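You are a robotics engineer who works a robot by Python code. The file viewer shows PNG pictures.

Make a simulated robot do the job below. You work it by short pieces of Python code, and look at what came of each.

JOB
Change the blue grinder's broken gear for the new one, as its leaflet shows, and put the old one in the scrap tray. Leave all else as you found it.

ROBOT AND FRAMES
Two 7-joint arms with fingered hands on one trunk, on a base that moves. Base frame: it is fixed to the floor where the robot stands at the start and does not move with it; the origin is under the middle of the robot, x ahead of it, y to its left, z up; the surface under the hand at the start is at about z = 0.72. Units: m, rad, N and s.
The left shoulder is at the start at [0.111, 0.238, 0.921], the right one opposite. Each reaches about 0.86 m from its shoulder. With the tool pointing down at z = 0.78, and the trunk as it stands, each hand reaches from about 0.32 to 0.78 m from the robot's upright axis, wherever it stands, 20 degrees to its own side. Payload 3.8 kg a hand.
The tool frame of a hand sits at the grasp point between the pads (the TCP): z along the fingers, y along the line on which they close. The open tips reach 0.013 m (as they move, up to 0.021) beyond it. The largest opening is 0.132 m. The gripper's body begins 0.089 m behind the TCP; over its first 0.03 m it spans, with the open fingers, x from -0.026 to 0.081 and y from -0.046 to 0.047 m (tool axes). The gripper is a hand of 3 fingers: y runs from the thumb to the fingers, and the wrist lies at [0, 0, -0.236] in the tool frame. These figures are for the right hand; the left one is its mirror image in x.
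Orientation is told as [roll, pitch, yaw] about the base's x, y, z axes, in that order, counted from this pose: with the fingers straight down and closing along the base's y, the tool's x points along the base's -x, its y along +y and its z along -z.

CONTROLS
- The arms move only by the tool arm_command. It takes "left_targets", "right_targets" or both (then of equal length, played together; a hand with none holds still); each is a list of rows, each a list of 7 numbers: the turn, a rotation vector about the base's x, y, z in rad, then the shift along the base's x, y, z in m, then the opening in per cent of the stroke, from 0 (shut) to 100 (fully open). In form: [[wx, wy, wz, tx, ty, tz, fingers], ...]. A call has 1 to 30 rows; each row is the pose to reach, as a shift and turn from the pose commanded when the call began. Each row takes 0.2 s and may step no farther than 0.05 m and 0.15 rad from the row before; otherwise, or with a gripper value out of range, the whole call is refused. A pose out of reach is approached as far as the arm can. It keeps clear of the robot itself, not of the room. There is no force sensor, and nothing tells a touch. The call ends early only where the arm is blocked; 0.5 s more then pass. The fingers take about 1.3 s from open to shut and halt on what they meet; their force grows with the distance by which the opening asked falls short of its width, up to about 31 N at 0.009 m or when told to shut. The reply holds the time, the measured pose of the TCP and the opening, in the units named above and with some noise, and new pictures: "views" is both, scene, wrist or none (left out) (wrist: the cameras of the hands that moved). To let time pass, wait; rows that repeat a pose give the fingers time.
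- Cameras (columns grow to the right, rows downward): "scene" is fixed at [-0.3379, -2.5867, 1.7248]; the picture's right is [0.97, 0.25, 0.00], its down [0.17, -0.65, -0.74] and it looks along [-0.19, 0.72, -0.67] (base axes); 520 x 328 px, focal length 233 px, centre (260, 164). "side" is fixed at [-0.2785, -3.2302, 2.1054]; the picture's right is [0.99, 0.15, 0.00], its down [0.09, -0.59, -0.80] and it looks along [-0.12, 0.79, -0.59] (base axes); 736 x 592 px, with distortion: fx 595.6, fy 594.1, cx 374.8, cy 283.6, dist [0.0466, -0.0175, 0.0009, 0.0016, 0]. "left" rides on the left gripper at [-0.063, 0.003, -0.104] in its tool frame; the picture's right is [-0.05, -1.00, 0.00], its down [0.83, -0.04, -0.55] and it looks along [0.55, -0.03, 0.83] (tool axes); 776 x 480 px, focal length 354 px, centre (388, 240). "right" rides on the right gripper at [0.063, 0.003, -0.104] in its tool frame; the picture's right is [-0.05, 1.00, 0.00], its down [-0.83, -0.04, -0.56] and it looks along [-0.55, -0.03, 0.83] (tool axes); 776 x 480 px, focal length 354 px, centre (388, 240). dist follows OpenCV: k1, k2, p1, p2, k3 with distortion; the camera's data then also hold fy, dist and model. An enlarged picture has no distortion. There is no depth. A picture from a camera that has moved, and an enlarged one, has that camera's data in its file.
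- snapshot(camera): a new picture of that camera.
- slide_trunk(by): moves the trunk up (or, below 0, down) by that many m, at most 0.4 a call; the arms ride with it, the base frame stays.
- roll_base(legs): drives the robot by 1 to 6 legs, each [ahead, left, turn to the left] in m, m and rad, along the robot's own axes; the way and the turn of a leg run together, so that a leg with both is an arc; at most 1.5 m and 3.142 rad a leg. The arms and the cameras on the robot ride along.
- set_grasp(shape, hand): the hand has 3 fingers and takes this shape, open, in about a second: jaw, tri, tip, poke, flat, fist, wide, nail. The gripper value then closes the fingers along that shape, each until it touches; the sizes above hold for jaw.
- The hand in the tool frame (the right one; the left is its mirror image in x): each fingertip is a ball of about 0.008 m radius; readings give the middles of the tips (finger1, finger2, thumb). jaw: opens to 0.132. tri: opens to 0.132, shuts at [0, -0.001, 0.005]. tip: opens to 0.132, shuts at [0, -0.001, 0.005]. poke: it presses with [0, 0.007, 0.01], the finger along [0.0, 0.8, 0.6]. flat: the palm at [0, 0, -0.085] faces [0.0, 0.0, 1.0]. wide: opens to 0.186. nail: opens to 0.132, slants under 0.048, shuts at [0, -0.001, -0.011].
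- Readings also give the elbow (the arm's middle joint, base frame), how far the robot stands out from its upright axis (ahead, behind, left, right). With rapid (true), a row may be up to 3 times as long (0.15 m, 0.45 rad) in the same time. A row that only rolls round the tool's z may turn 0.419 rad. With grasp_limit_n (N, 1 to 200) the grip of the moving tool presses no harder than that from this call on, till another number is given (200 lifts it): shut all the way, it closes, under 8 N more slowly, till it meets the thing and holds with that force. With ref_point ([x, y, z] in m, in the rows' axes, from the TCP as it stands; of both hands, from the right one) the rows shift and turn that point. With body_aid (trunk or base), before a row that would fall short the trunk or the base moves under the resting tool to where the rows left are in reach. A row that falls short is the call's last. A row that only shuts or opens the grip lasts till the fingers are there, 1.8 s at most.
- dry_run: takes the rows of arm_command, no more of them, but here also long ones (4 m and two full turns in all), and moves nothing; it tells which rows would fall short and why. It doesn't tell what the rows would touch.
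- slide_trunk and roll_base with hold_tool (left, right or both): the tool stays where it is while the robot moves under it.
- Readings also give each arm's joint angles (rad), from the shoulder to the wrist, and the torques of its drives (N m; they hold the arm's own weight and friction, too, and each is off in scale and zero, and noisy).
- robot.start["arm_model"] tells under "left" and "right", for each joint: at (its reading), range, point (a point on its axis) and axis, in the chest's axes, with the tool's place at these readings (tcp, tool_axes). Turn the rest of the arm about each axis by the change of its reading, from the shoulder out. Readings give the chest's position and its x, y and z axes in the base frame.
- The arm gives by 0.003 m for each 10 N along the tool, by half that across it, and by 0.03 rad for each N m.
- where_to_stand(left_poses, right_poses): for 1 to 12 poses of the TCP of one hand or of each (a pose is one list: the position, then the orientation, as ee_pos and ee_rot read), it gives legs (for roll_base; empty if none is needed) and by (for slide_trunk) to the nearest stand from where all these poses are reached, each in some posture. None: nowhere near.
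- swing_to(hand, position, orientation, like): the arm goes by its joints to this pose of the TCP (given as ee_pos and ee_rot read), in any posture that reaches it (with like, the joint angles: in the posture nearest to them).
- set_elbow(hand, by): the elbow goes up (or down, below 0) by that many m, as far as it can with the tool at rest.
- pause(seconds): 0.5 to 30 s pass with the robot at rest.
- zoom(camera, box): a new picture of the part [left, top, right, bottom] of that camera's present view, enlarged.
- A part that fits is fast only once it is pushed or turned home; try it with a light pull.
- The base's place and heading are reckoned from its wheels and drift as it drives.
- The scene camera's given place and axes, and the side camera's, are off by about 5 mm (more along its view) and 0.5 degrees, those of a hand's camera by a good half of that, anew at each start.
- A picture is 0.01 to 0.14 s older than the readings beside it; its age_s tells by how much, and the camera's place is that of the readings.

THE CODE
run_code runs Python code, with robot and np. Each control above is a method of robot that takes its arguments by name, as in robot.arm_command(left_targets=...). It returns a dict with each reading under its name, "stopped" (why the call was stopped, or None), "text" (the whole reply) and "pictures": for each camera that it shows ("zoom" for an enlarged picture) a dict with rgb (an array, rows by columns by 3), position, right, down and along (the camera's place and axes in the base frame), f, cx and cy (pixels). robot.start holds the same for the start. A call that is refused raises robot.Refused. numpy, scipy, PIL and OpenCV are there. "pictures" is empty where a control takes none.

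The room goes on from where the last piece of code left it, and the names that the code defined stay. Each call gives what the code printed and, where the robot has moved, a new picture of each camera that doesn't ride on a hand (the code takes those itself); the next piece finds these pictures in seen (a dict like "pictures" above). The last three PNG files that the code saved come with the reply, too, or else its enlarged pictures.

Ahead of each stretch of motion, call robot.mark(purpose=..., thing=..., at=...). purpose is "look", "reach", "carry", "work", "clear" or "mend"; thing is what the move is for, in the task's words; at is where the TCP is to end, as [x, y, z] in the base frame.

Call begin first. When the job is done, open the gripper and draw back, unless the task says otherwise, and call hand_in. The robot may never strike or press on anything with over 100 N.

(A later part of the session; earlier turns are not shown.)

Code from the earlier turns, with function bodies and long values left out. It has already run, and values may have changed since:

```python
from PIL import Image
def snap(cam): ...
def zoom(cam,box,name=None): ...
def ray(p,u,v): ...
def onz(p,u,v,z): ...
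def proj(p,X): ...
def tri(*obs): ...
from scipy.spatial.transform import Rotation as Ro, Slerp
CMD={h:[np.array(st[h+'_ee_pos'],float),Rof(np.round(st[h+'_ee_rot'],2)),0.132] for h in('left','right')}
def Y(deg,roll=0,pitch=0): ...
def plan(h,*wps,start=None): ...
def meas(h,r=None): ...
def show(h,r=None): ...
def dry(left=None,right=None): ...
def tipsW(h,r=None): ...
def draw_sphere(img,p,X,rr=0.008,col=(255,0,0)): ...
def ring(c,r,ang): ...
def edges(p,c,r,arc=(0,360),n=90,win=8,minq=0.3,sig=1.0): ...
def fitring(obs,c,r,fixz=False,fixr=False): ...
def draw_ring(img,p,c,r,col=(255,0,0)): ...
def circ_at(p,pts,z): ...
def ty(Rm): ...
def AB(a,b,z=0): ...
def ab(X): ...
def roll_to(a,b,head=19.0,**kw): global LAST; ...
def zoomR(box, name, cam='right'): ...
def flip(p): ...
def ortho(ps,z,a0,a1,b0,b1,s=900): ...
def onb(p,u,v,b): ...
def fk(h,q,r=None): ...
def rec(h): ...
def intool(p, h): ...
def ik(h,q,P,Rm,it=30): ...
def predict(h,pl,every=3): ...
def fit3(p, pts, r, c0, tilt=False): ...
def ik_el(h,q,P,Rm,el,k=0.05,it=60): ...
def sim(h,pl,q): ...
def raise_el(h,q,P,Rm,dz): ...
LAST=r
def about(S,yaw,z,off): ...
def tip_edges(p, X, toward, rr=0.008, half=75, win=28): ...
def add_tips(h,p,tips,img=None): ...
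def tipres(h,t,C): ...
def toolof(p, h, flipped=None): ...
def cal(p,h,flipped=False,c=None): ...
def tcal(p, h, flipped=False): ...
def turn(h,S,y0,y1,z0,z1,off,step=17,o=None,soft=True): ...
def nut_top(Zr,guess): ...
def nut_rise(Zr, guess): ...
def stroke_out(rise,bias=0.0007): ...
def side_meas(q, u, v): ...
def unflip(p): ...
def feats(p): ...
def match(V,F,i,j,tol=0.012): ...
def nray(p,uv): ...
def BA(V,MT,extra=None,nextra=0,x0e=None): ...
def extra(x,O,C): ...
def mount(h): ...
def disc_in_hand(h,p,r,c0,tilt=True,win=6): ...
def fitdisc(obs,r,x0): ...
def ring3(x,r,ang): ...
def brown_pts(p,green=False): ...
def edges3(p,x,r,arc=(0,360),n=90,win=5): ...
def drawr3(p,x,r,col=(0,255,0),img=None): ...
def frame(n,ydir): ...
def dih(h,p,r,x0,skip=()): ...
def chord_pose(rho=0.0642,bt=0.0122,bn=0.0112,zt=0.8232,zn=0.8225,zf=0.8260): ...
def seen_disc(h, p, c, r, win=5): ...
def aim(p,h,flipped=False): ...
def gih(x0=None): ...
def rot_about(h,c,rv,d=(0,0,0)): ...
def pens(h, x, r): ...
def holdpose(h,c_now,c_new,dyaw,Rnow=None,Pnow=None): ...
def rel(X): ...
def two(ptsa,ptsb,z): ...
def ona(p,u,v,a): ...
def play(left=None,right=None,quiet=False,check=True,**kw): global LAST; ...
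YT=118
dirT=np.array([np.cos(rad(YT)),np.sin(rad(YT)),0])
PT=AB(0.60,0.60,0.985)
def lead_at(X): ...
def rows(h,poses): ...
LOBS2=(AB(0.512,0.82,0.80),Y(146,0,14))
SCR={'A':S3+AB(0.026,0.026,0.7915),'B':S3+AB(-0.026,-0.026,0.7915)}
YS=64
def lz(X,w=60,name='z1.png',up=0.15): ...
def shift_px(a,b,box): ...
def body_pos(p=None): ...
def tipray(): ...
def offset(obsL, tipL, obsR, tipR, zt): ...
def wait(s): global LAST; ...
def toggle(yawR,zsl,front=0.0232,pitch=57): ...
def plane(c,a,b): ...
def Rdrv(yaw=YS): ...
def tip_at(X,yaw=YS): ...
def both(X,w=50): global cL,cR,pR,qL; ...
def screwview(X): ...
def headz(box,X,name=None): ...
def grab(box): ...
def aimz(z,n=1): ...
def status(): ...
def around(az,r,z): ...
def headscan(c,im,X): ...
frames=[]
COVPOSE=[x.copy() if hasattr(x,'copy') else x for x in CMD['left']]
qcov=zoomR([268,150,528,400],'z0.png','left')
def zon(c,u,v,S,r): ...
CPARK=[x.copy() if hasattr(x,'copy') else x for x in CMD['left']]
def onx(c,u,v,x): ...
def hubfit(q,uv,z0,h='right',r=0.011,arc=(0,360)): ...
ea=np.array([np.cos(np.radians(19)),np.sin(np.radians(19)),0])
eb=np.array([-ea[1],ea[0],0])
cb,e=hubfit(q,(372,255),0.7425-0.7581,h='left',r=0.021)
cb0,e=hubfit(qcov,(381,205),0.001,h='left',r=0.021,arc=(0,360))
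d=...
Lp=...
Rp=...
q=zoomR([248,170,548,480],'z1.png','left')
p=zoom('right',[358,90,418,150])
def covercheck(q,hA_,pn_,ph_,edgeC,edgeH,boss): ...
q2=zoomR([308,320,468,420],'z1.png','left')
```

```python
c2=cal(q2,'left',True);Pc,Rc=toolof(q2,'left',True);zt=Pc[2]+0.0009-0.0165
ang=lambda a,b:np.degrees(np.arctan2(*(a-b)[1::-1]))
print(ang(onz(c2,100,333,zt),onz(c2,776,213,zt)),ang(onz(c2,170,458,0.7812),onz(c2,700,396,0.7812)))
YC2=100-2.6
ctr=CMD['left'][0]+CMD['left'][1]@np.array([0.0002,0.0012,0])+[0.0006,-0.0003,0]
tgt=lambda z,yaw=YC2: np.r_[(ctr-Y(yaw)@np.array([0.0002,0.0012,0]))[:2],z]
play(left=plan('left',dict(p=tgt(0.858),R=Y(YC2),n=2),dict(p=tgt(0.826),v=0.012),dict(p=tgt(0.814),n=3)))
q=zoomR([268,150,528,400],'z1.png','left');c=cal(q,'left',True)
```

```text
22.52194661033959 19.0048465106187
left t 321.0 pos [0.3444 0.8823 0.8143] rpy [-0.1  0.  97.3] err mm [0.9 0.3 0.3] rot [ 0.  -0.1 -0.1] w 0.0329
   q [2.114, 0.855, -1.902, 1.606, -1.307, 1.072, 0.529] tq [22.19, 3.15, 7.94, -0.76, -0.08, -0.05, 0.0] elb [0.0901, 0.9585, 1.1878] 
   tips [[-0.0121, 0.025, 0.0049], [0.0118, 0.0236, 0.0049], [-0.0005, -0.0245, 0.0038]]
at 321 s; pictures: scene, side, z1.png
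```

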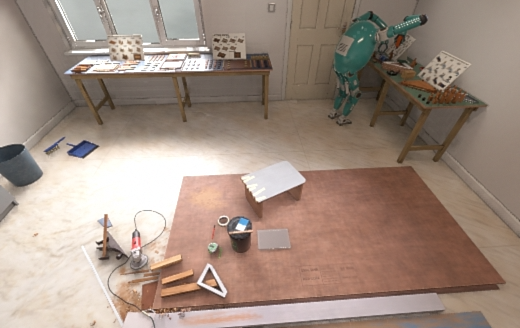

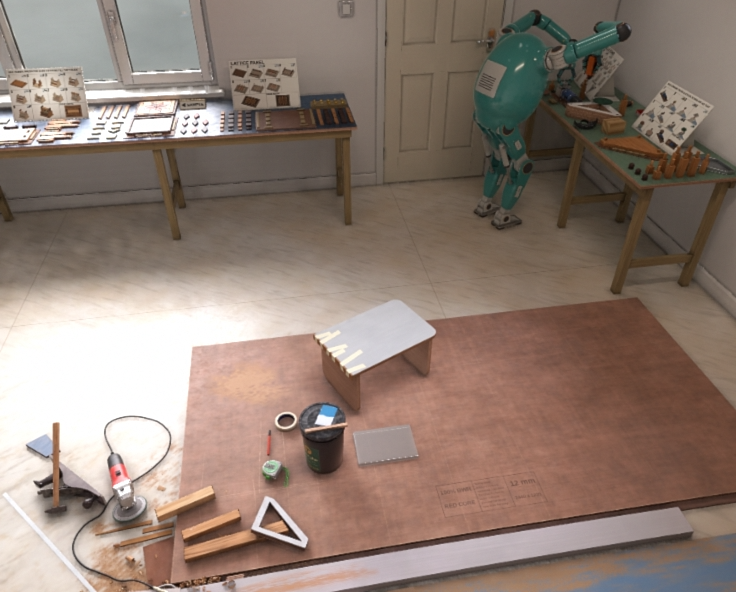

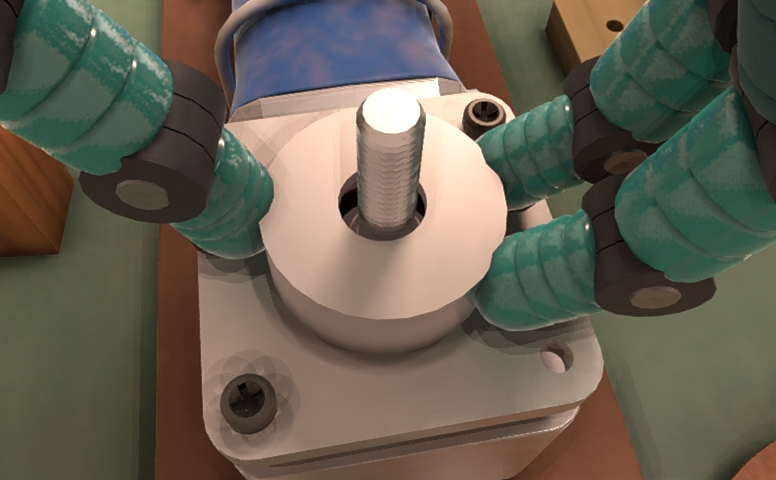

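```python
ct=tcal(q,'left',True);st=onz(ct,391,110,0.840-0.8143);cb,e=hubfit(q,(384,210),0.001,h='left',r=0.021);print(np.round(st,4),np.round(cb,4),e)
Pc,Rc=toolof(q,'left',True)
print(ang(onz(c,240,459,Pc[2]-0.0156),onz(c,575,403,Pc[2]-0.0156)),ang(onz(c,275,476,0.7812),onz(c,555,420,0.7812)))
d=CMD['left'][1]@np.array([-(st[0]-cb[0]),st[1]-cb[1],0]);print(np.round(d*1000,1));assert np.linalg.norm(d)<0.002
robot.mark(purpose='work',thing='seat the cover on its pins',at=list(np.r_[(CMD['left'][0]+d)[:2],0.801]))
play(left=plan('left',dict(d=0.8*d+[0,0,-0.003],R=Y(YC2-0.8),n=1),dict(z=0.8005,n=4)))
q=zoomR([268,150,528,400],'z1.png','left');c=cal(q,'left',True)
```

```text
[-0.0004  0.0019  0.0257] [-0.0003  0.0012  0.0008] 0.06099877171218335
19.354108365423635 20.93405475712667
[-0.7 -0.1  0. ]
left t 322.2 pos [0.3448 0.8835 0.8034] rpy [-0.1  0.  96.9] err mm [1.8 1.6 2.9] rot [ 0.  -0.1  0.3] w 0.0329
   q [2.093, 0.846, -1.906, 1.6, -1.325, 1.054, 0.525] tq [18.29, 2.08, 6.42, -0.58, -0.13, -0.22, -0.05] elb [0.092, 0.9574, 1.1793] 
   tips [[-0.0121, 0.025, 0.0049], [0.0118, 0.0236, 0.0049], [-0.0005, -0.0245, 0.0038]]
at 322 s; pictures: scene, side, z1.png
```

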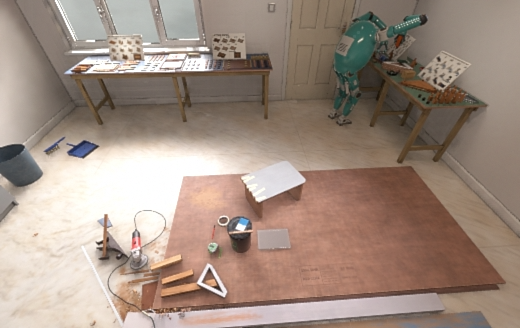

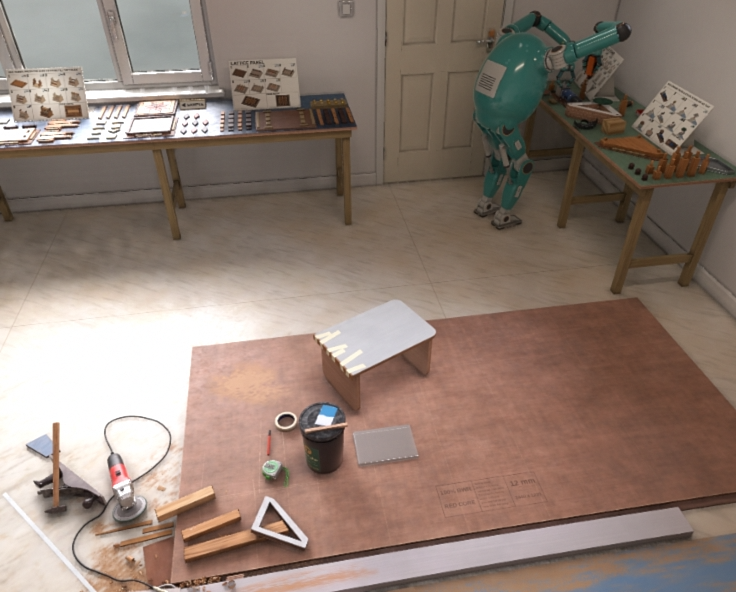

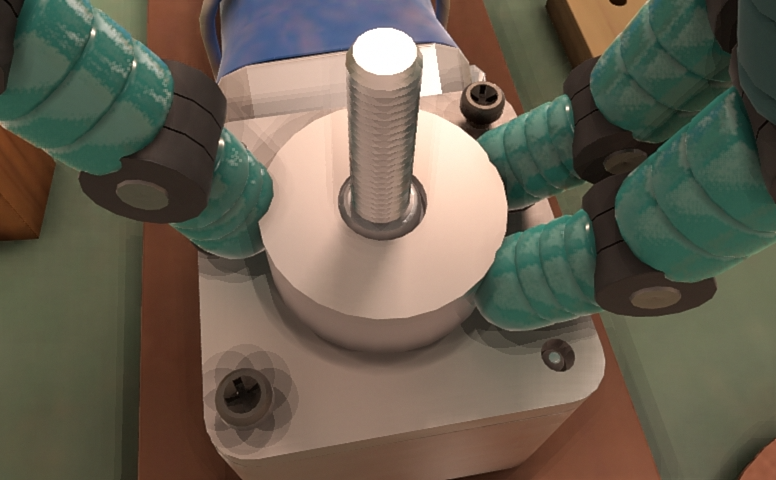

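```python
Rl,P0_,P1_,P2_=toggle(YT,0.0325);print(P0_,P1_,P2_)
Lp=plan('left',dict(z=0.835,o=0.05,n=2),dict(z=0.868,R=Y(99,0,4),o=0.04,n=2),dict(p=P0_+0.02*dirT+[0,0,-0.02],R=Y(114,0,45),o=0.0,w=0.13),dict(p=P0_,R=Rl,n=2))
Rp=plan('right',dict(p=AB(0.603,0.50,0.985),R=Y(90),n=6),dict(p=PT,R=Y(YT),n=6))
def axisdist(l,r_):
    A=[l[0]-l[1][:,2]*s for s in np.linspace(0,0.24,13)];B=[r_[0]-r_[1][:,2]*s for s in np.linspace(-0.13,0.24,19)]
    return round(min(np.linalg.norm(a-b) for a in A for b in B),3),round(min(np.linalg.norm(a-b) for a in A[5:] for b in B),3)
print([axisdist(Lp[min(i,len(Lp)-1)],Rp[min(i,len(Rp)-1)]) for i in range(max(len(Lp),len(Rp)))])
s=sim('left',Lp,np.array(LAST['left_joint angles']));print(np.round(s[:,1],3))
```

```text
[0.3376 0.8361 0.9449] [0.3507 0.8113 0.9449] [0.3567 0.8    0.9449]
[(np.float64(0.289), np.float64(0.289)), (np.float64(0.276), np.float64(0.276)), (np.float64(0.262), np.float64(0.266)), (np.float64(0.249), np.float64(0.256)), (np.float64(0.232), np.float64(0.251)), (np.float64(0.215), np.float64(0.245)), (np.float64(0.195), np.float64(0.236)), (np.float64(0.175), np.float64(0.227)), (np.float64(0.154), np.float64(0.216)), (np.float64(0.135), np.float64(0.205)), (np.float64(0.108), np.float64(0.185)), (np.float64(0.081), np.float64(0.165))]
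[0.879 0.88  0.885 0.89  0.906 0.92  0.933 0.944 0.955 0.963 0.968 0.973]
at 322 s; pictures: none, as the robot has not moved
```

```python
sh=-0.002*np.array([np.cos(np.radians(28)),np.sin(np.radians(28)),0])
Rl,P0_,P1_,P2_=toggle(YT,0.0325);P0_,P1_,P2_=P0_+sh,P1_+sh,P2_+sh
robot.mark(purpose='reach',thing='direction slider of the power screwdriver',at=list(P0_))
play(left=plan('left',dict(o=0.054,z=0.8025,n=1)),quiet=True)
Lp=plan('left',dict(z=0.835,o=0.05,n=2),dict(z=0.868,R=Y(99,0,4),o=0.04,n=2),dict(p=P0_+0.02*dirT+[0,0,-0.02],R=Y(114,0,45),o=0.0,w=0.13),dict(p=P0_,R=Rl,n=2))
play(left=Lp,right=Rp)
Image.fromarray(snap('left')['rgb'][::-1,::-1]).save('z1.png')
PR_,RR_=meas('right');print([np.round(RR_.T@(t-PR_),4) for t in tipsW('left')])
p=zoom('right',[358,95,418,155]);Image.fromarray(p['rgb']).save('z2.png')
```

```text
left t 326.1 pos [0.3364 0.8335 0.9456] rpy [ -0.2  57.  118. ] err mm [ 0.6 -1.6  0.7] rot [ 0.1 -0.1  0.2] w 0.0
   q [1.754, 1.272, -1.456, 1.689, -0.469, 0.929, 0.134] tq [18.56, 4.61, 9.22, 0.08, 0.71, -0.07, -0.04] elb [-0.0503, 1.0164, 1.1411] 
   tips [[-0.0124, 0.0032, 0.004], [0.0115, 0.0032, 0.0048], [-0.0007, -0.0047, 0.0028]]
right t 326.1 pos [0.3715 0.7614 0.9844] rpy [ -0.3   0.1 118. ] err mm [-0.5 -1.3 -0.6] rot [ 0.  -0.3 -0. ] w 0.037
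   q [2.309, 0.74, -1.573, 1.614, 1.969, -1.436, -1.642] tq [18.15, 8.17, 5.62, -2.68, 0.04, 0.12, 0.24] elb [0.4667, 0.4776, 1.2517] 
   tips [[0.0119, 0.0266, 0.0051], [-0.0116, 0.026, 0.0051], [-0.0004, -0.0254, 0.0042]]
[array([-0.0836,  0.0006,  0.0512]), array([-0.0699,  0.0005,  0.0316]), array([-0.0783, -0.0073,  0.0408])]
at 326 s; pictures: scene, side, z1.png, z2.png
```

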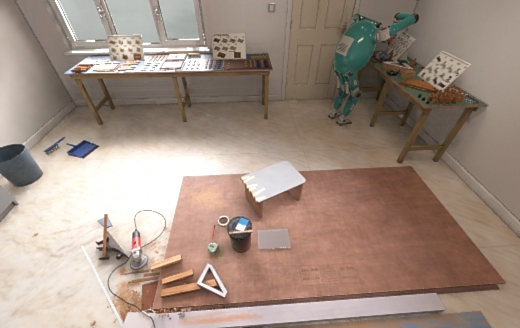

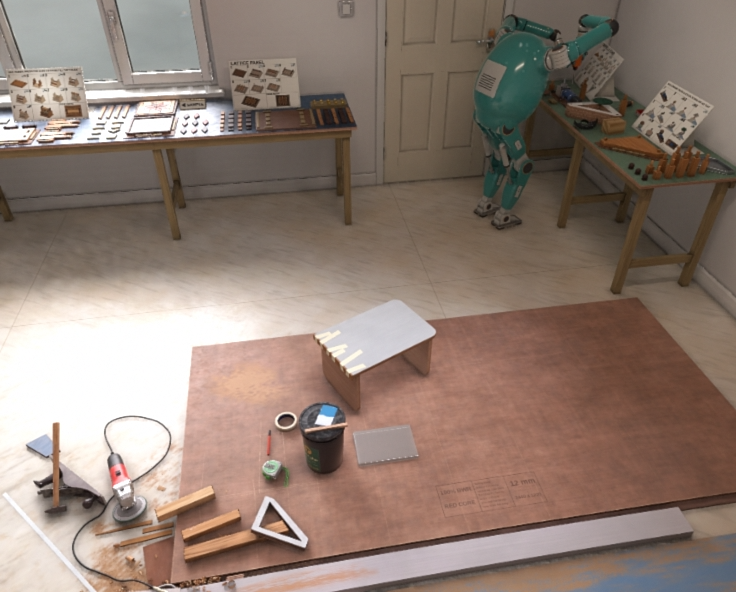

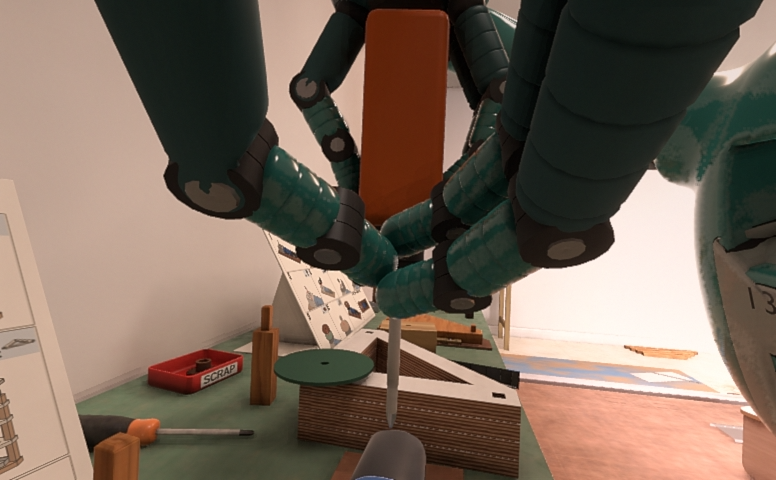

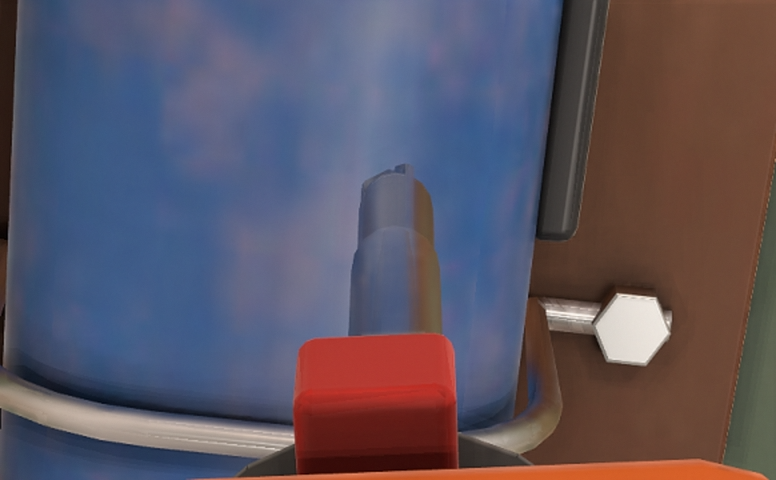

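```python
qL=zoomR([332,310,452,440],'z1.png','left');cL=cal(qL,'left',True);cR=cal(p,'right')
pRtip=p;PRt,RRt=toolof(p,'right')
robot.mark(purpose='work',thing='direction slider of the power screwdriver',at=list(P2_))
play(left=plan('left',dict(p=P1_,n=3),dict(p=P2_,n=4)))
PR_,RR_=meas('right');print(np.round(PR_,4),[np.round(RR_.T@(t-PR_),4) for t in tipsW('left')][1],LAST['right_joint torques'])
p=zoom('right',[358,95,418,155]);Image.fromarray(p['rgb']).save('z2.png')
```

```text
left t 327.9 pos [0.355 0.801 0.946] rpy [ -0.3  57.  118. ] err mm [0.  1.9 1.1] rot [ 0.1 -0.1  0.3] w 0.0
   q [1.784, 1.21, -1.466, 1.726, -0.504, 0.843, 0.209] tq [18.95, 2.24, 8.94, 1.44, 0.83, -0.02, 0.02] elb [-0.0287, 1.0119, 1.1379] 
   tips [[-0.0118, 0.0015, 0.0041], [0.0117, 0.0003, 0.0031], [0.0005, -0.0027, 0.002]]
[0.3719 0.7599 0.9836] [-0.0355 -0.004   0.0292] [18.98, 7.32, 7.37, -3.16, -0.28, 0.9, 0.24]
at 328 s; pictures: scene, side, z1.png, z2.png
```

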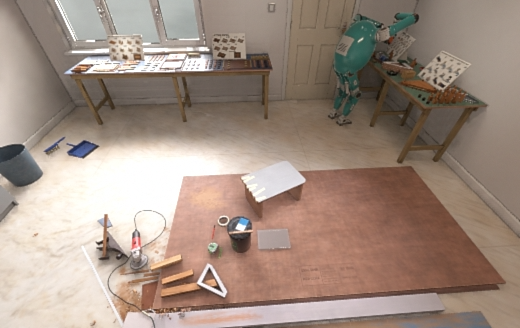

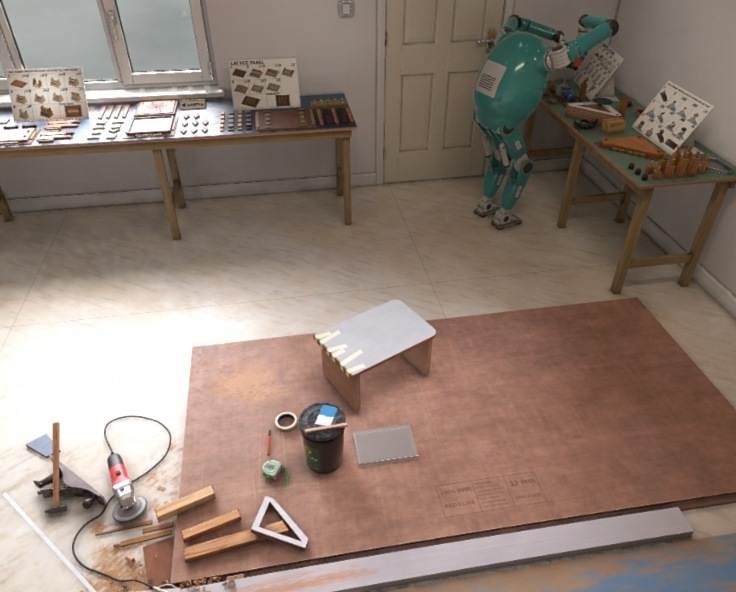

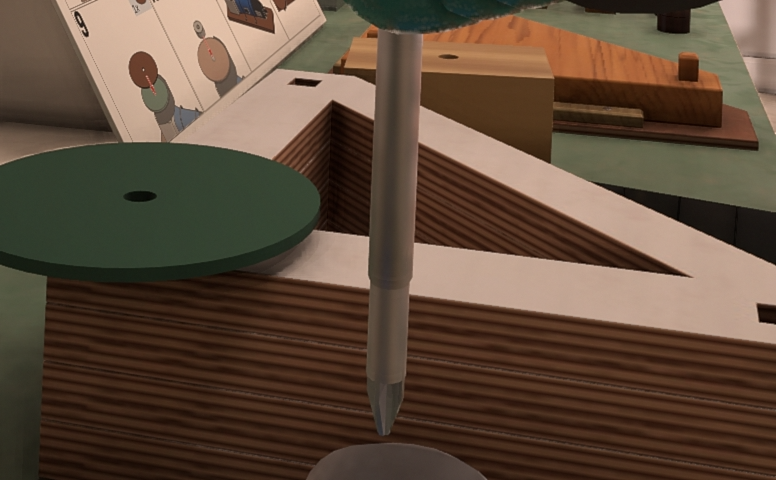

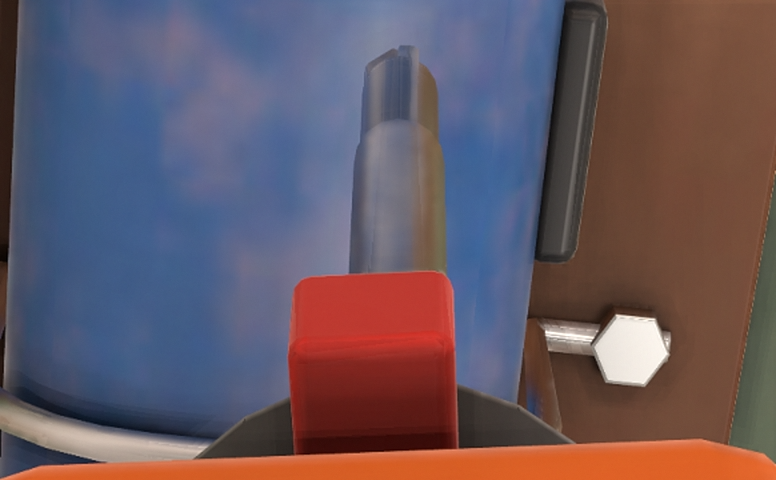

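```python
P3_=P2_-0.0042*dirT+sh*0.8+[0,0,-0.001]
play(left=plan('left',dict(p=P3_,n=2)))
PR_,RR_=meas('right');print(np.round(PR_,4),[np.round(RR_.T@(t-PR_),4) for t in tipsW('left')][1],LAST['right_joint torques'])
p=zoom('right',[358,85,418,155]);Image.fromarray(p['rgb']).save('z2.png')
```

```text
left t 328.5 pos [0.3563 0.7947 0.9438] rpy [ -0.2  57.  118.1] err mm [ 0.8  0.1 -0.1] rot [ 0.1 -0.1  0.3] w 0.0
   q [1.785, 1.204, -1.47, 1.737, -0.51, 0.829, 0.218] tq [18.79, 2.71, 9.19, 1.2, 0.91, -0.05, -0.03] elb [-0.0266, 1.0113, 1.1429] 
   tips [[-0.0118, 0.0015, 0.0041], [0.0117, 0.0003, 0.0031], [0.0005, -0.0027, 0.002]]
[0.3718 0.7604 0.9838] [-0.0288 -0.002   0.0317] [19.02, 7.64, 6.77, -2.55, -0.19, 0.79, 0.16]
at 329 s; pictures: scene, side, z2.png
```

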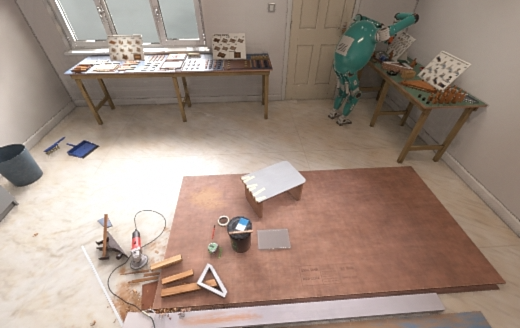

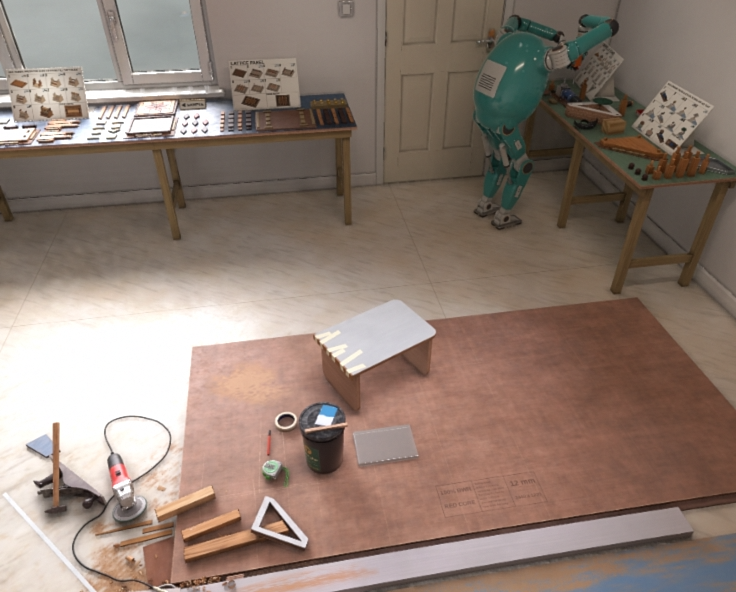

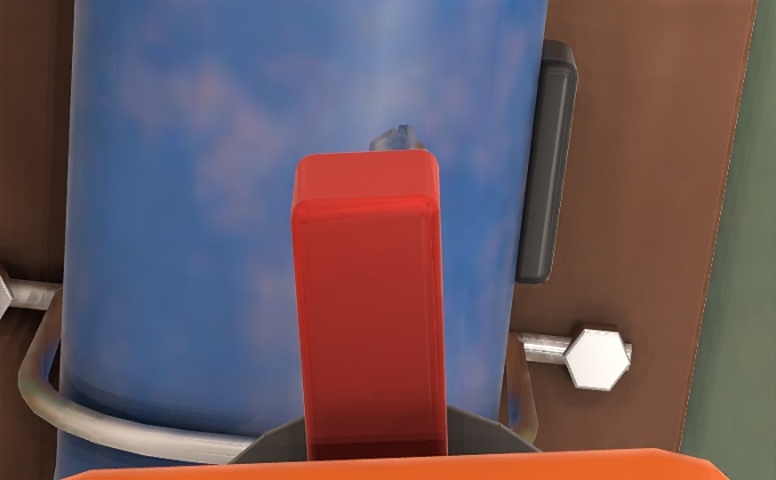

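```python
TIP=np.array([0.005,0.0,0.1367]);AX=np.array([0.0,0,1.0])
def Rdrv(yaw=YS):
    k=np.cross(AX,[0,0,1]);n=np.linalg.norm(k)
    return Y(yaw) if n<1e-6 else Y(yaw)@Ro.from_rotvec(k/n*np.arcsin(n)).as_matrix()
XB=np.r_[SCR['B'][:2],0.7955];XA=np.r_[SCR['A'][:2],0.7955]
tg=tip_at(XB+[0,0,0.014])
Lp=plan('left',dict(d=0.04*dirT,v=0.02),dict(p=AB(0.535,0.80,0.88),R=Y(140,0,24),o=0.12,v=0.03,w=0.11),dict(p=LOBS2[0],R=LOBS2[1],o=0.132,v=0.022))
Rp=[CMD['right']]*4+plan('right',dict(p=PT+[-0.012,0.025,-0.004],R=Y(92),n=4),dict(p=tg+[0,0,0.012],R=Y(YS),n=5),dict(p=tg,n=2))
print([axisdist(Lp[min(i,len(Lp)-1)],Rp[min(i,len(Rp)-1)]) for i in range(max(len(Lp),len(Rp)))])
robot.mark(purpose='reach',thing='cover screw B with the power screwdriver',at=list(tg))
play(left=Lp,right=Rp)
full=cal(flip(snap('left')),'left',True);c_=proj(full,XB)
qS=zoomR([c_[0]-130,0,c_[0]+130,161],'z0.png','left')
qL=lz(XB+[0,0,0.005],70,'z1.png',0);cL=cal(qL,'left',True)
pR=zoom('right',[358,85,418,155]);Image.fromarray(pR['rgb']).save('z2.png');cR=cal(pR,'right')
```

```text
[(np.float64(0.056), np.float64(0.14)), (np.float64(0.076), np.float64(0.16)), (np.float64(0.095), np.float64(0.174)), (np.float64(0.114), np.float64(0.188)), (np.float64(0.126), np.float64(0.195)), (np.float64(0.139), np.float64(0.201)), (np.float64(0.151), np.float64(0.206)), (np.float64(0.164), np.float64(0.212)), (np.float64(0.169), np.float64(0.209)), (np.float64(0.162), np.float64(0.198)), (np.float64(0.155), np.float64(0.187)), (np.float64(0.149), np.float64(0.177)), (np.float64(0.145), np.float64(0.167)), (np.float64(0.144), np.float64(0.167)), (np.float64(0.143), np.float64(0.167))]
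left t 332.1 pos [0.2169 0.9415 0.8002] rpy [ -0.2  14.2 146.1] err mm [-0.2 -0.5  0.2] rot [ 0.  -0.3  0.1] w 0.1313
   q [2.012, 1.4, -1.986, 1.988, -1.414, 0.766, 1.173] tq [16.26, 2.68, 7.89, 0.07, 0.11, -0.09, 0.0] elb [-0.08, 1.0072, 1.1892] 
   tips [[-0.0125, 0.0737, 0.0052], [0.0124, 0.0743, 0.0051], [0.0, -0.0755, 0.0038]]
right t 332.1 pos [0.329  0.8509 0.9469] rpy [ 0.1  0.1 64. ] err mm [ 0.2 -2.6  0.7] rot [-0.1  0.2 -0. ] w 0.0371
   q [2.349, 0.393, -1.716, 1.229, 2.073, -1.349, -0.792] tq [19.38, 10.83, 5.81, -2.86, 0.05, 0.1, 0.18] elb [0.3989, 0.5638, 1.2354] 
   tips [[0.0122, 0.0257, 0.0037], [-0.0116, 0.026, 0.0051], [-0.0001, -0.0266, 0.0042]]
at 332 s; pictures: scene, side, z0.png, z1.png, z2.png
```

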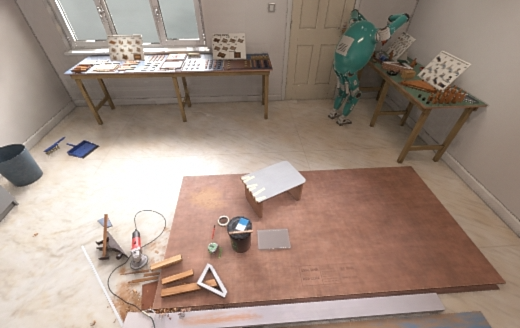

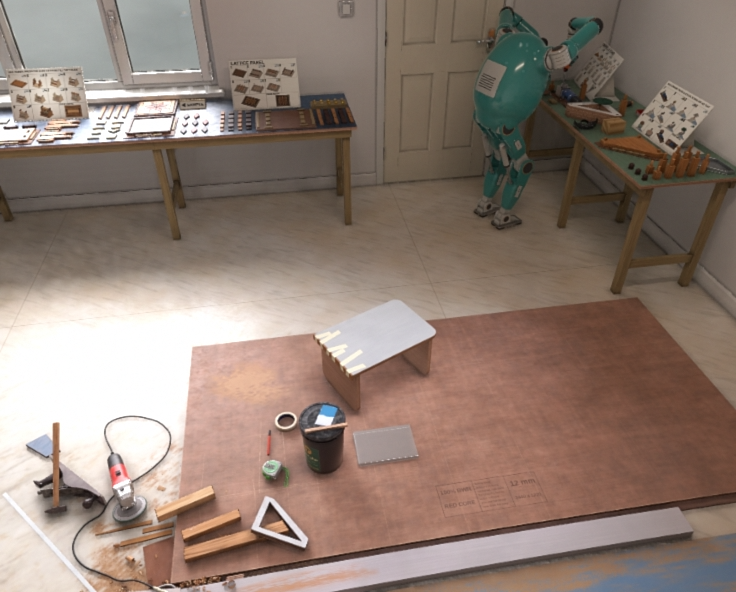

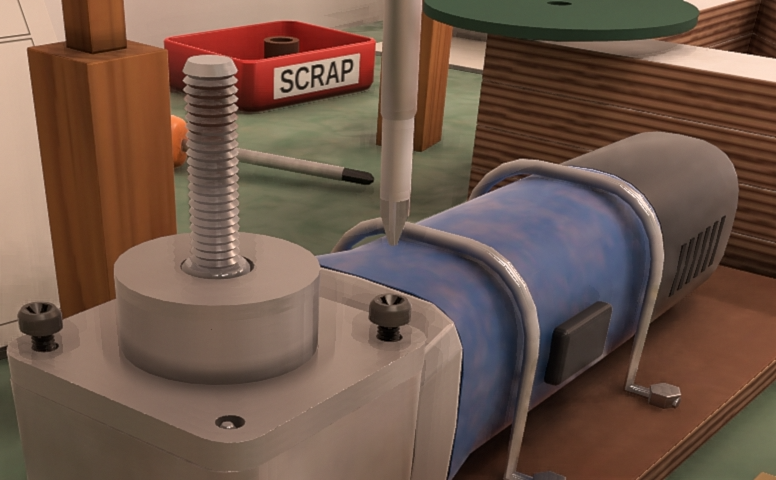

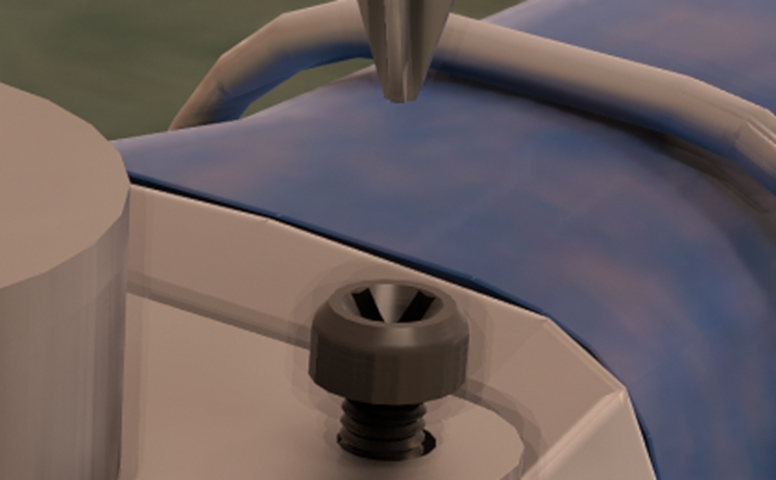

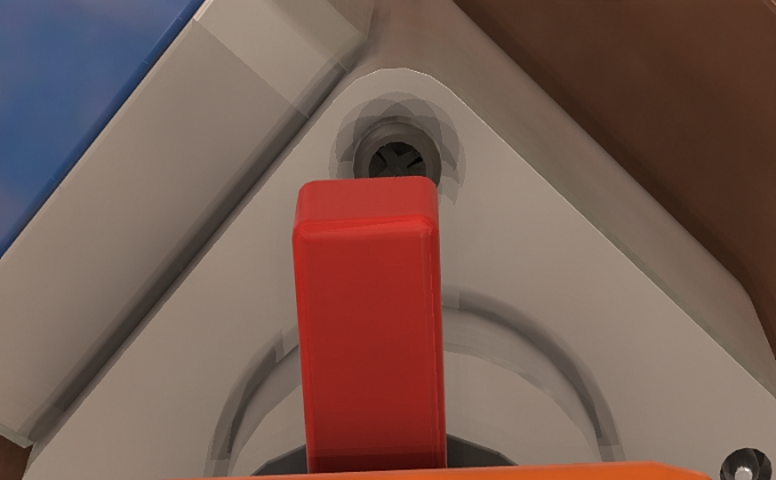

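```python
def onplane(c,uv,c2,a,b):
    n=plane(c2,a,b);o,d=ray(c,*uv);return o+d*((np.array(c2['position'])-o)@n)/(d@n)
Xs,e=tri((cL,390,302),(cR,397,168));print('screw',np.round(Xs,4),e)
Xt=onplane(cL,(402,100),cR,(399,130),(397.5,220));print('tip',np.round(Xt,4),'px in right',proj(cR,Xt))
Pc,Rc=toolof(pR,'right');tt=Rc.T@(Xt-Pc);print('tool',np.round(tt,4),np.round((Xs-Xt)*1000,1))
g=np.array(Image.fromarray(qS['rgb']).convert('L'),float)
for y in(5,60,100,140,190): print(y,[ (x) for x in range(370,440) if abs(g[y,x+1]-g[y,x-1])>12])
```

```text
screw [0.3268 0.8483 0.7968] [0.0001, 0.0001]
tip [0.3269 0.8486 0.808 ] px in right [397.7584 201.1074]
tool [0.0044 0.0006 0.1375] [ -0.1  -0.3 -11.2]
5 [385, 388, 389, 421, 422, 423, 427, 428, 429]
60 [373, 374, 375, 380, 381, 417, 418, 419, 420, 429, 430, 438]
100 [378, 379, 380, 381, 382, 415, 416, 417, 418, 425, 426, 434]
140 [375, 376, 380, 381, 382, 383, 411, 412, 413, 414, 422, 423, 439]
190 [379, 380, 410, 411]
at 332 s; pictures: none, as the robot has not moved
```

```python
cS=cal(qS,'left',True);nt=Rc.T@plane(cS,(402.5,5),(395,190));sy=0.0;sx=-(nt[1]*sy+nt[2])/nt[0];print(sx)
TIP=tt.copy()
dlt=Xs-Xt
robot.mark(purpose='work',thing='drive cover screw B home',at=list(CMD['right'][0]+dlt+[0,0,-0.007]))
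play(right=plan('right',dict(d=[dlt[0],dlt[1],dlt[2]+0.002],n=2),dict(d=[0,0,-0.0045],n=2)))
qL=lz(XB+[0,0,0.001],60,'z1.png',0);cL=cal(qL,'left',True)
pR=zoom('right',[358,85,418,155]);Image.fromarray(pR['rgb']).save('z2.png');cR=cal(pR,'right')
```

```text
0.04094188932481406
right t 333.4 pos [0.3288 0.8519 0.9318] rpy [ 0.1  0.1 64. ] err mm [ 0.1 -1.2 -0.7] rot [-0.1  0.2 -0. ] w 0.0371
   q [2.327, 0.389, -1.721, 1.239, 2.054, -1.33, -0.784] tq [19.46, 9.36, 5.17, -3.24, 0.04, 0.01, 0.32] elb [0.399, 0.568, 1.2277] 
   tips [[0.0122, 0.0257, 0.0037], [-0.0116, 0.026, 0.0051], [-0.0001, -0.0266, 0.0042]]
at 333 s; pictures: scene, side, z1.png, z2.png
```

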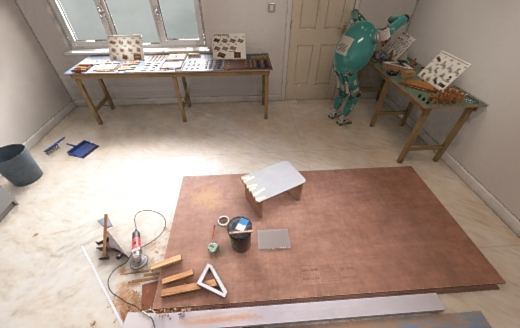

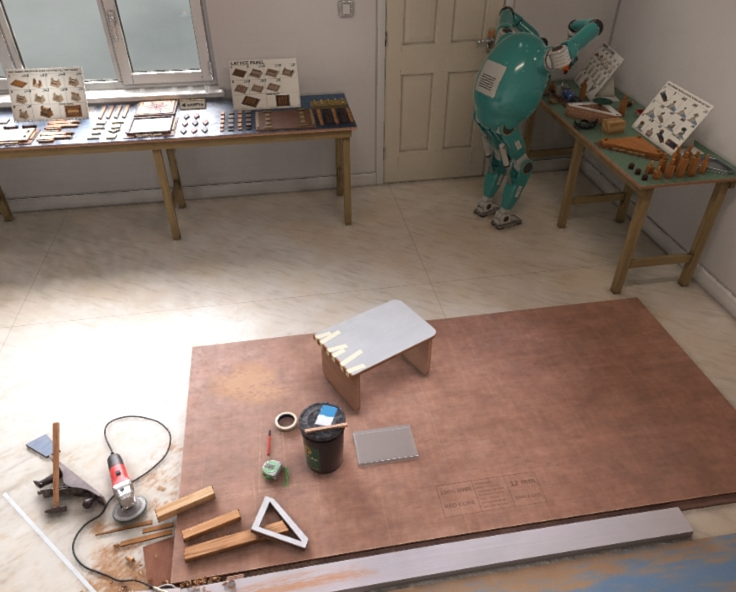

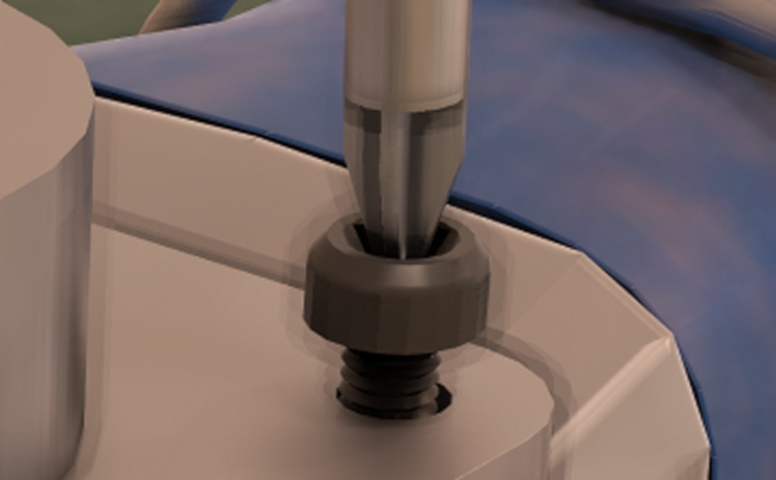

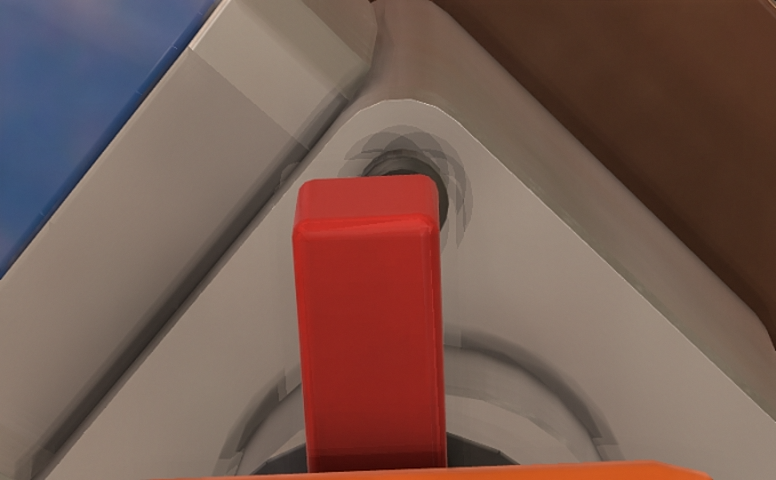

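```python
AX=np.array([0.041,0,1.0]);AX/=np.linalg.norm(AX)
tipw=CMD['right'][0]+CMD['right'][1]@TIP
XB0=np.r_[SCR['B'][:2],0.7925]
BOX=screwview(XB0);_,q,_=headz(BOX,XB0);C0=cal(q,'left',True)
hs_=[headscan(C0,grab(BOX),XB0) for i in range(3)];print(hs_);H1=np.median(hs_)
def drive(X,H1,lead=0.0115,hard=0.015,first=None):
    global frames
    frames=[];hist=[];done=0
    play(right=first,quiet=True,check=False)
    for i in range(10):
        im=grab(BOX);h=headscan(C0,im,X);frames.append(im)
        h=None if h is None else h-H1
        print(i,status(),np.round(LAST['right_joint torques'][:3],1),h);hist.append(h)
        if h is None: break
        if h<-0.0035 and i and h-hist[-2]>-0.0005: done+=1
        if done>=1 and CMD['right'][0][2]<LAST['right_ee_pos'][2]-0.0135: break
        if i>=3 and h>-0.001: break
        aimz(LAST['right_ee_pos'][2]-(hard+0.001 if h<-0.002 else lead+0.002))
    aimz(LAST['right_ee_pos'][2]+0.001);print(status())
    frames.append(grab(BOX))
first=plan('right',dict(p=tip_at(tipw+[0,0,-0.001]),R=Rdrv(),n=2),dict(d=[0,0,-0.0115],n=2))
drive(XB0,H1,first=first)
Image.fromarray(np.hstack([f[:,310:470] for f in frames])).save('z1.png')
```

```text
[-0.0007000000000000686, -0.0007000000000000686, -0.0007000000000000686]
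0 t 334.7 z 0.9312 aim 0.9201 tq7 0.24 w 0.0379 [8.7 4.6 0.4] -9.99999999999994e-05
1 t 335.5 z 0.9285 aim 0.9177 tq7 0.31 w 0.0379 [ 7.1  5.3 -0.2] -0.004199999999999975
2 t 336.3 z 0.9280 aim 0.9125 tq7 0.11 w 0.0375 [ 4.5  3.  -1.2] -0.005299999999999968
3 t 337.0 z 0.9274 aim 0.9120 tq7 0.22 w 0.0382 [ 6.   3.7 -1.3] -0.005099999999999969
t 338.1 z 0.9282 aim 0.9284 tq7 0.10 w 0.0378
at 338 s; pictures: scene, side, z1.png
```

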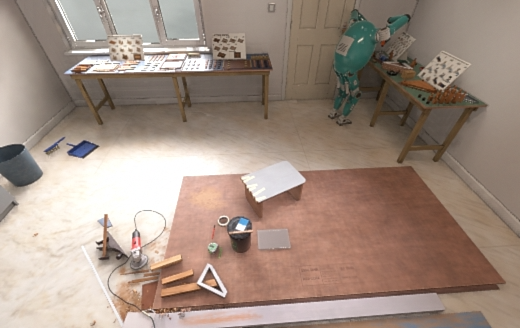

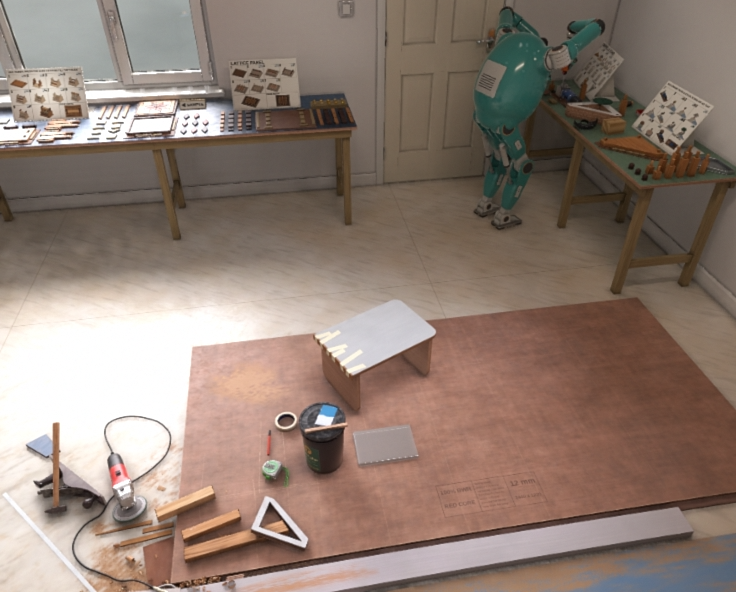

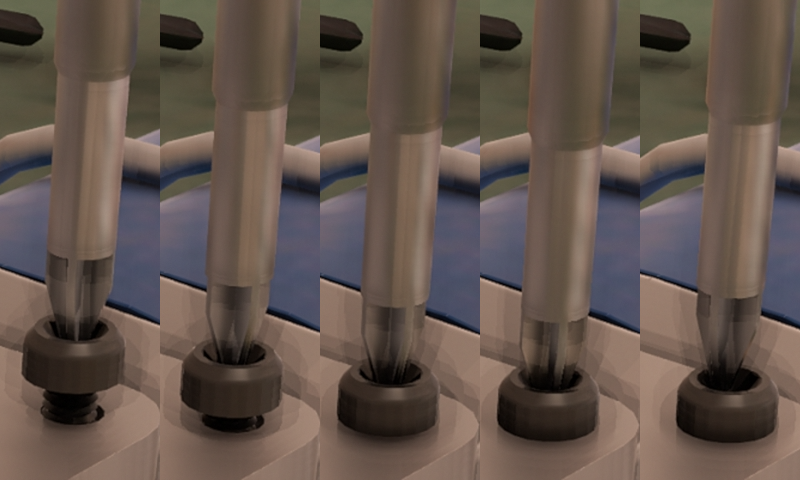

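```python
qL=lz(XB0,50,'z1.png');cL=cal(qL,'left',True)
```

```text
at 338 s; pictures: z1.png
```

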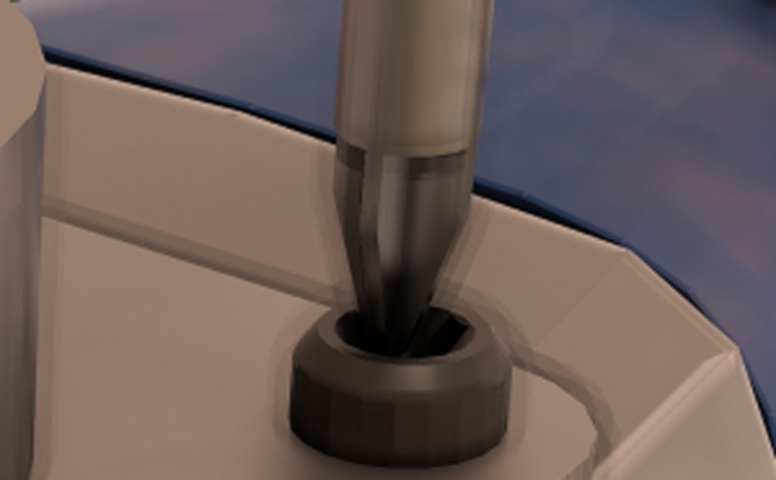

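```python
XA=np.r_[SCR['A'][:2],0.797]
Rp=plan('right',dict(d=[0,0,0.014],n=2),*[dict(p=tip_at(around(az,0.033,0.814)),n=1) for az in(270,305,340,15,45)],dict(p=tip_at(XA+[0,0,0.012]),n=1),dict(p=tip_at(XA+[0,0,0.009]),n=1))
robot.mark(purpose='reach',thing='cover screw A with the power screwdriver',at=list(Rp[-1][0]))
play(right=Rp)
qB=lz(XB0,50,'z0.png')
qL=lz(XA+[0,0,0.003],70,'z1.png',0);cL=cal(qL,'left',True)
pR=zoom('right',[358,85,418,155]);Image.fromarray(pR['rgb']).save('z2.png');cR=cal(pR,'right')
```

```text
right t 340.3 pos [0.3601 0.9127 0.9431] rpy [ 0.1 -2.1 64.1] err mm [ 1.3 -1.  -0.5] rot [-0.2  0.2  0.1] w 0.0378
   q [2.276, 0.197, -1.665, 0.77, 2.018, -1.449, -1.011] tq [20.91, 10.66, 3.88, -2.09, -0.13, 0.23, 0.23] elb [0.3597, 0.6063, 1.1953] 
   tips [[0.0124, 0.0268, 0.0049], [-0.0116, 0.0283, 0.0049], [-0.0004, -0.0253, 0.0026]]
at 340 s; pictures: scene, side, z0.png, z1.png, z2.png
```

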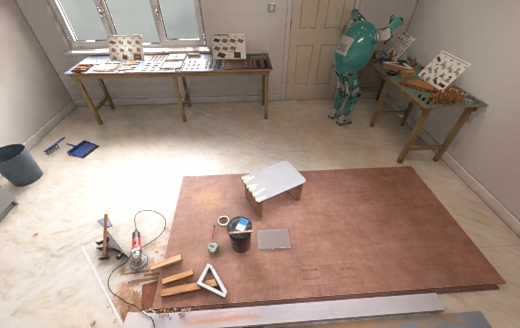

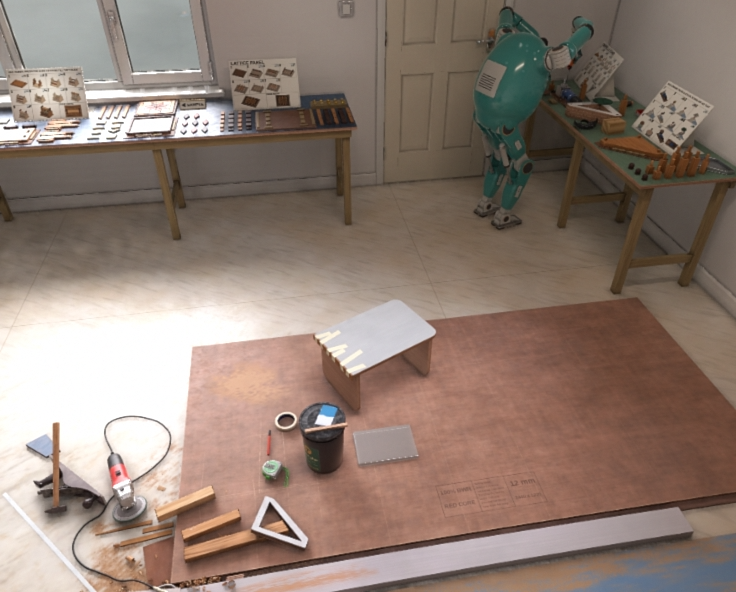

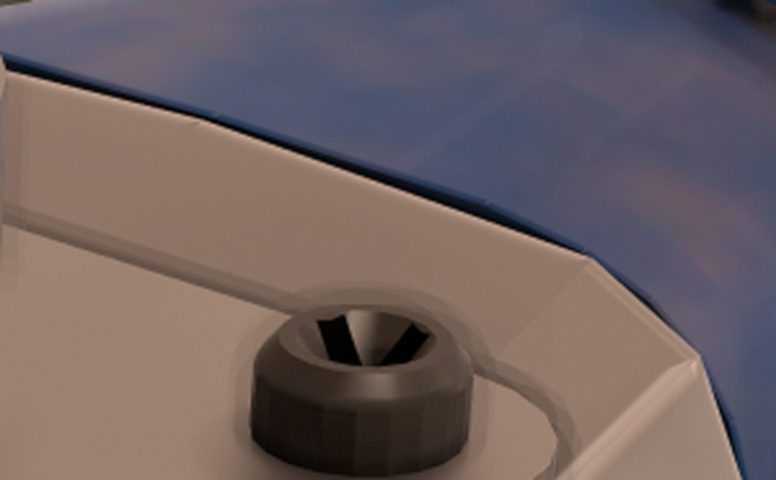

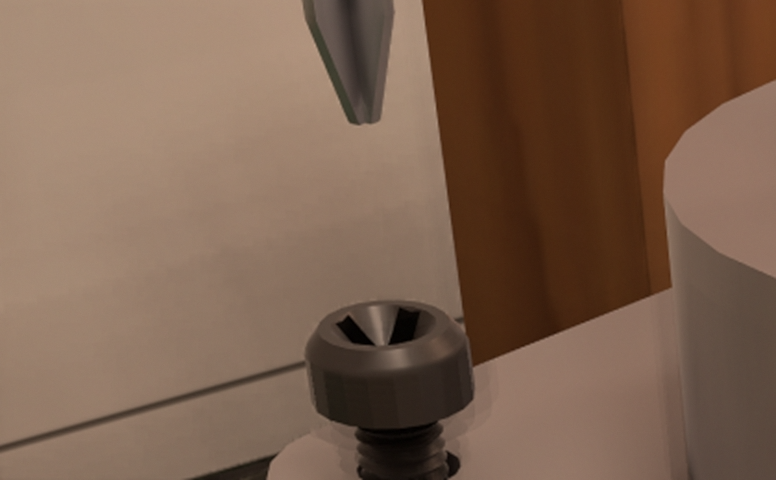

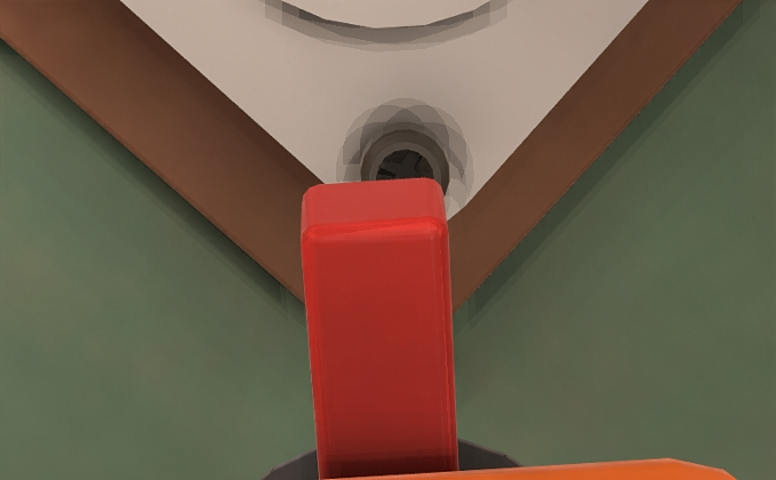

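```python
Xs,e=tri((cL,384,324),(cR,405,176));print('screw',np.round(Xs,4),e)
Xt=onplane(cL,(364,122),cR,(404,130),(402.5,220));print('tip',np.round(Xt,4))
Pc,Rc=toolof(pR,'right');print('tool',np.round(Rc.T@(Xt-Pc),4),np.round((Xs-Xt)*1000,1),np.round(Pc+Rc@TIP,4))
dlt=Xs-Xt;assert np.linalg.norm(dlt[:2])<0.003
robot.mark(purpose='work',thing='drive cover screw A home',at=list(CMD['right'][0]+dlt+[0,0,-0.007]))
play(right=plan('right',dict(d=[dlt[0],dlt[1],dlt[2]+0.002],n=2),dict(d=[0,0,-0.004],n=2)))
qL=lz(XA+[0,0,0.001],60,'z1.png',0);cL=cal(qL,'left',True)
```

```text
screw [0.3591 0.9155 0.7952] [0.0004, 0.0004]
tip [0.3595 0.9153 0.8061]
tool [0.0033 0.001  0.1368] [ -0.3   0.2 -10.9] [0.3594 0.9142 0.8053]
right t 341.6 pos [0.3575 0.9129 0.9311] rpy [ 0.2 -2.2 63.9] err mm [-1.  -0.9  0.4] rot [-0.   0.3 -0. ] w 0.0378
   q [2.257, 0.197, -1.665, 0.785, 2.005, -1.428, -1.0] tq [19.52, 10.64, 2.96, -2.58, -0.3, 0.0, 0.27] elb [0.3634, 0.6049, 1.1856] 
   tips [[0.0118, 0.0282, 0.0053], [-0.0116, 0.0283, 0.0049], [-0.0004, -0.0253, 0.0026]]
at 342 s; pictures: scene, side, z1.png
```

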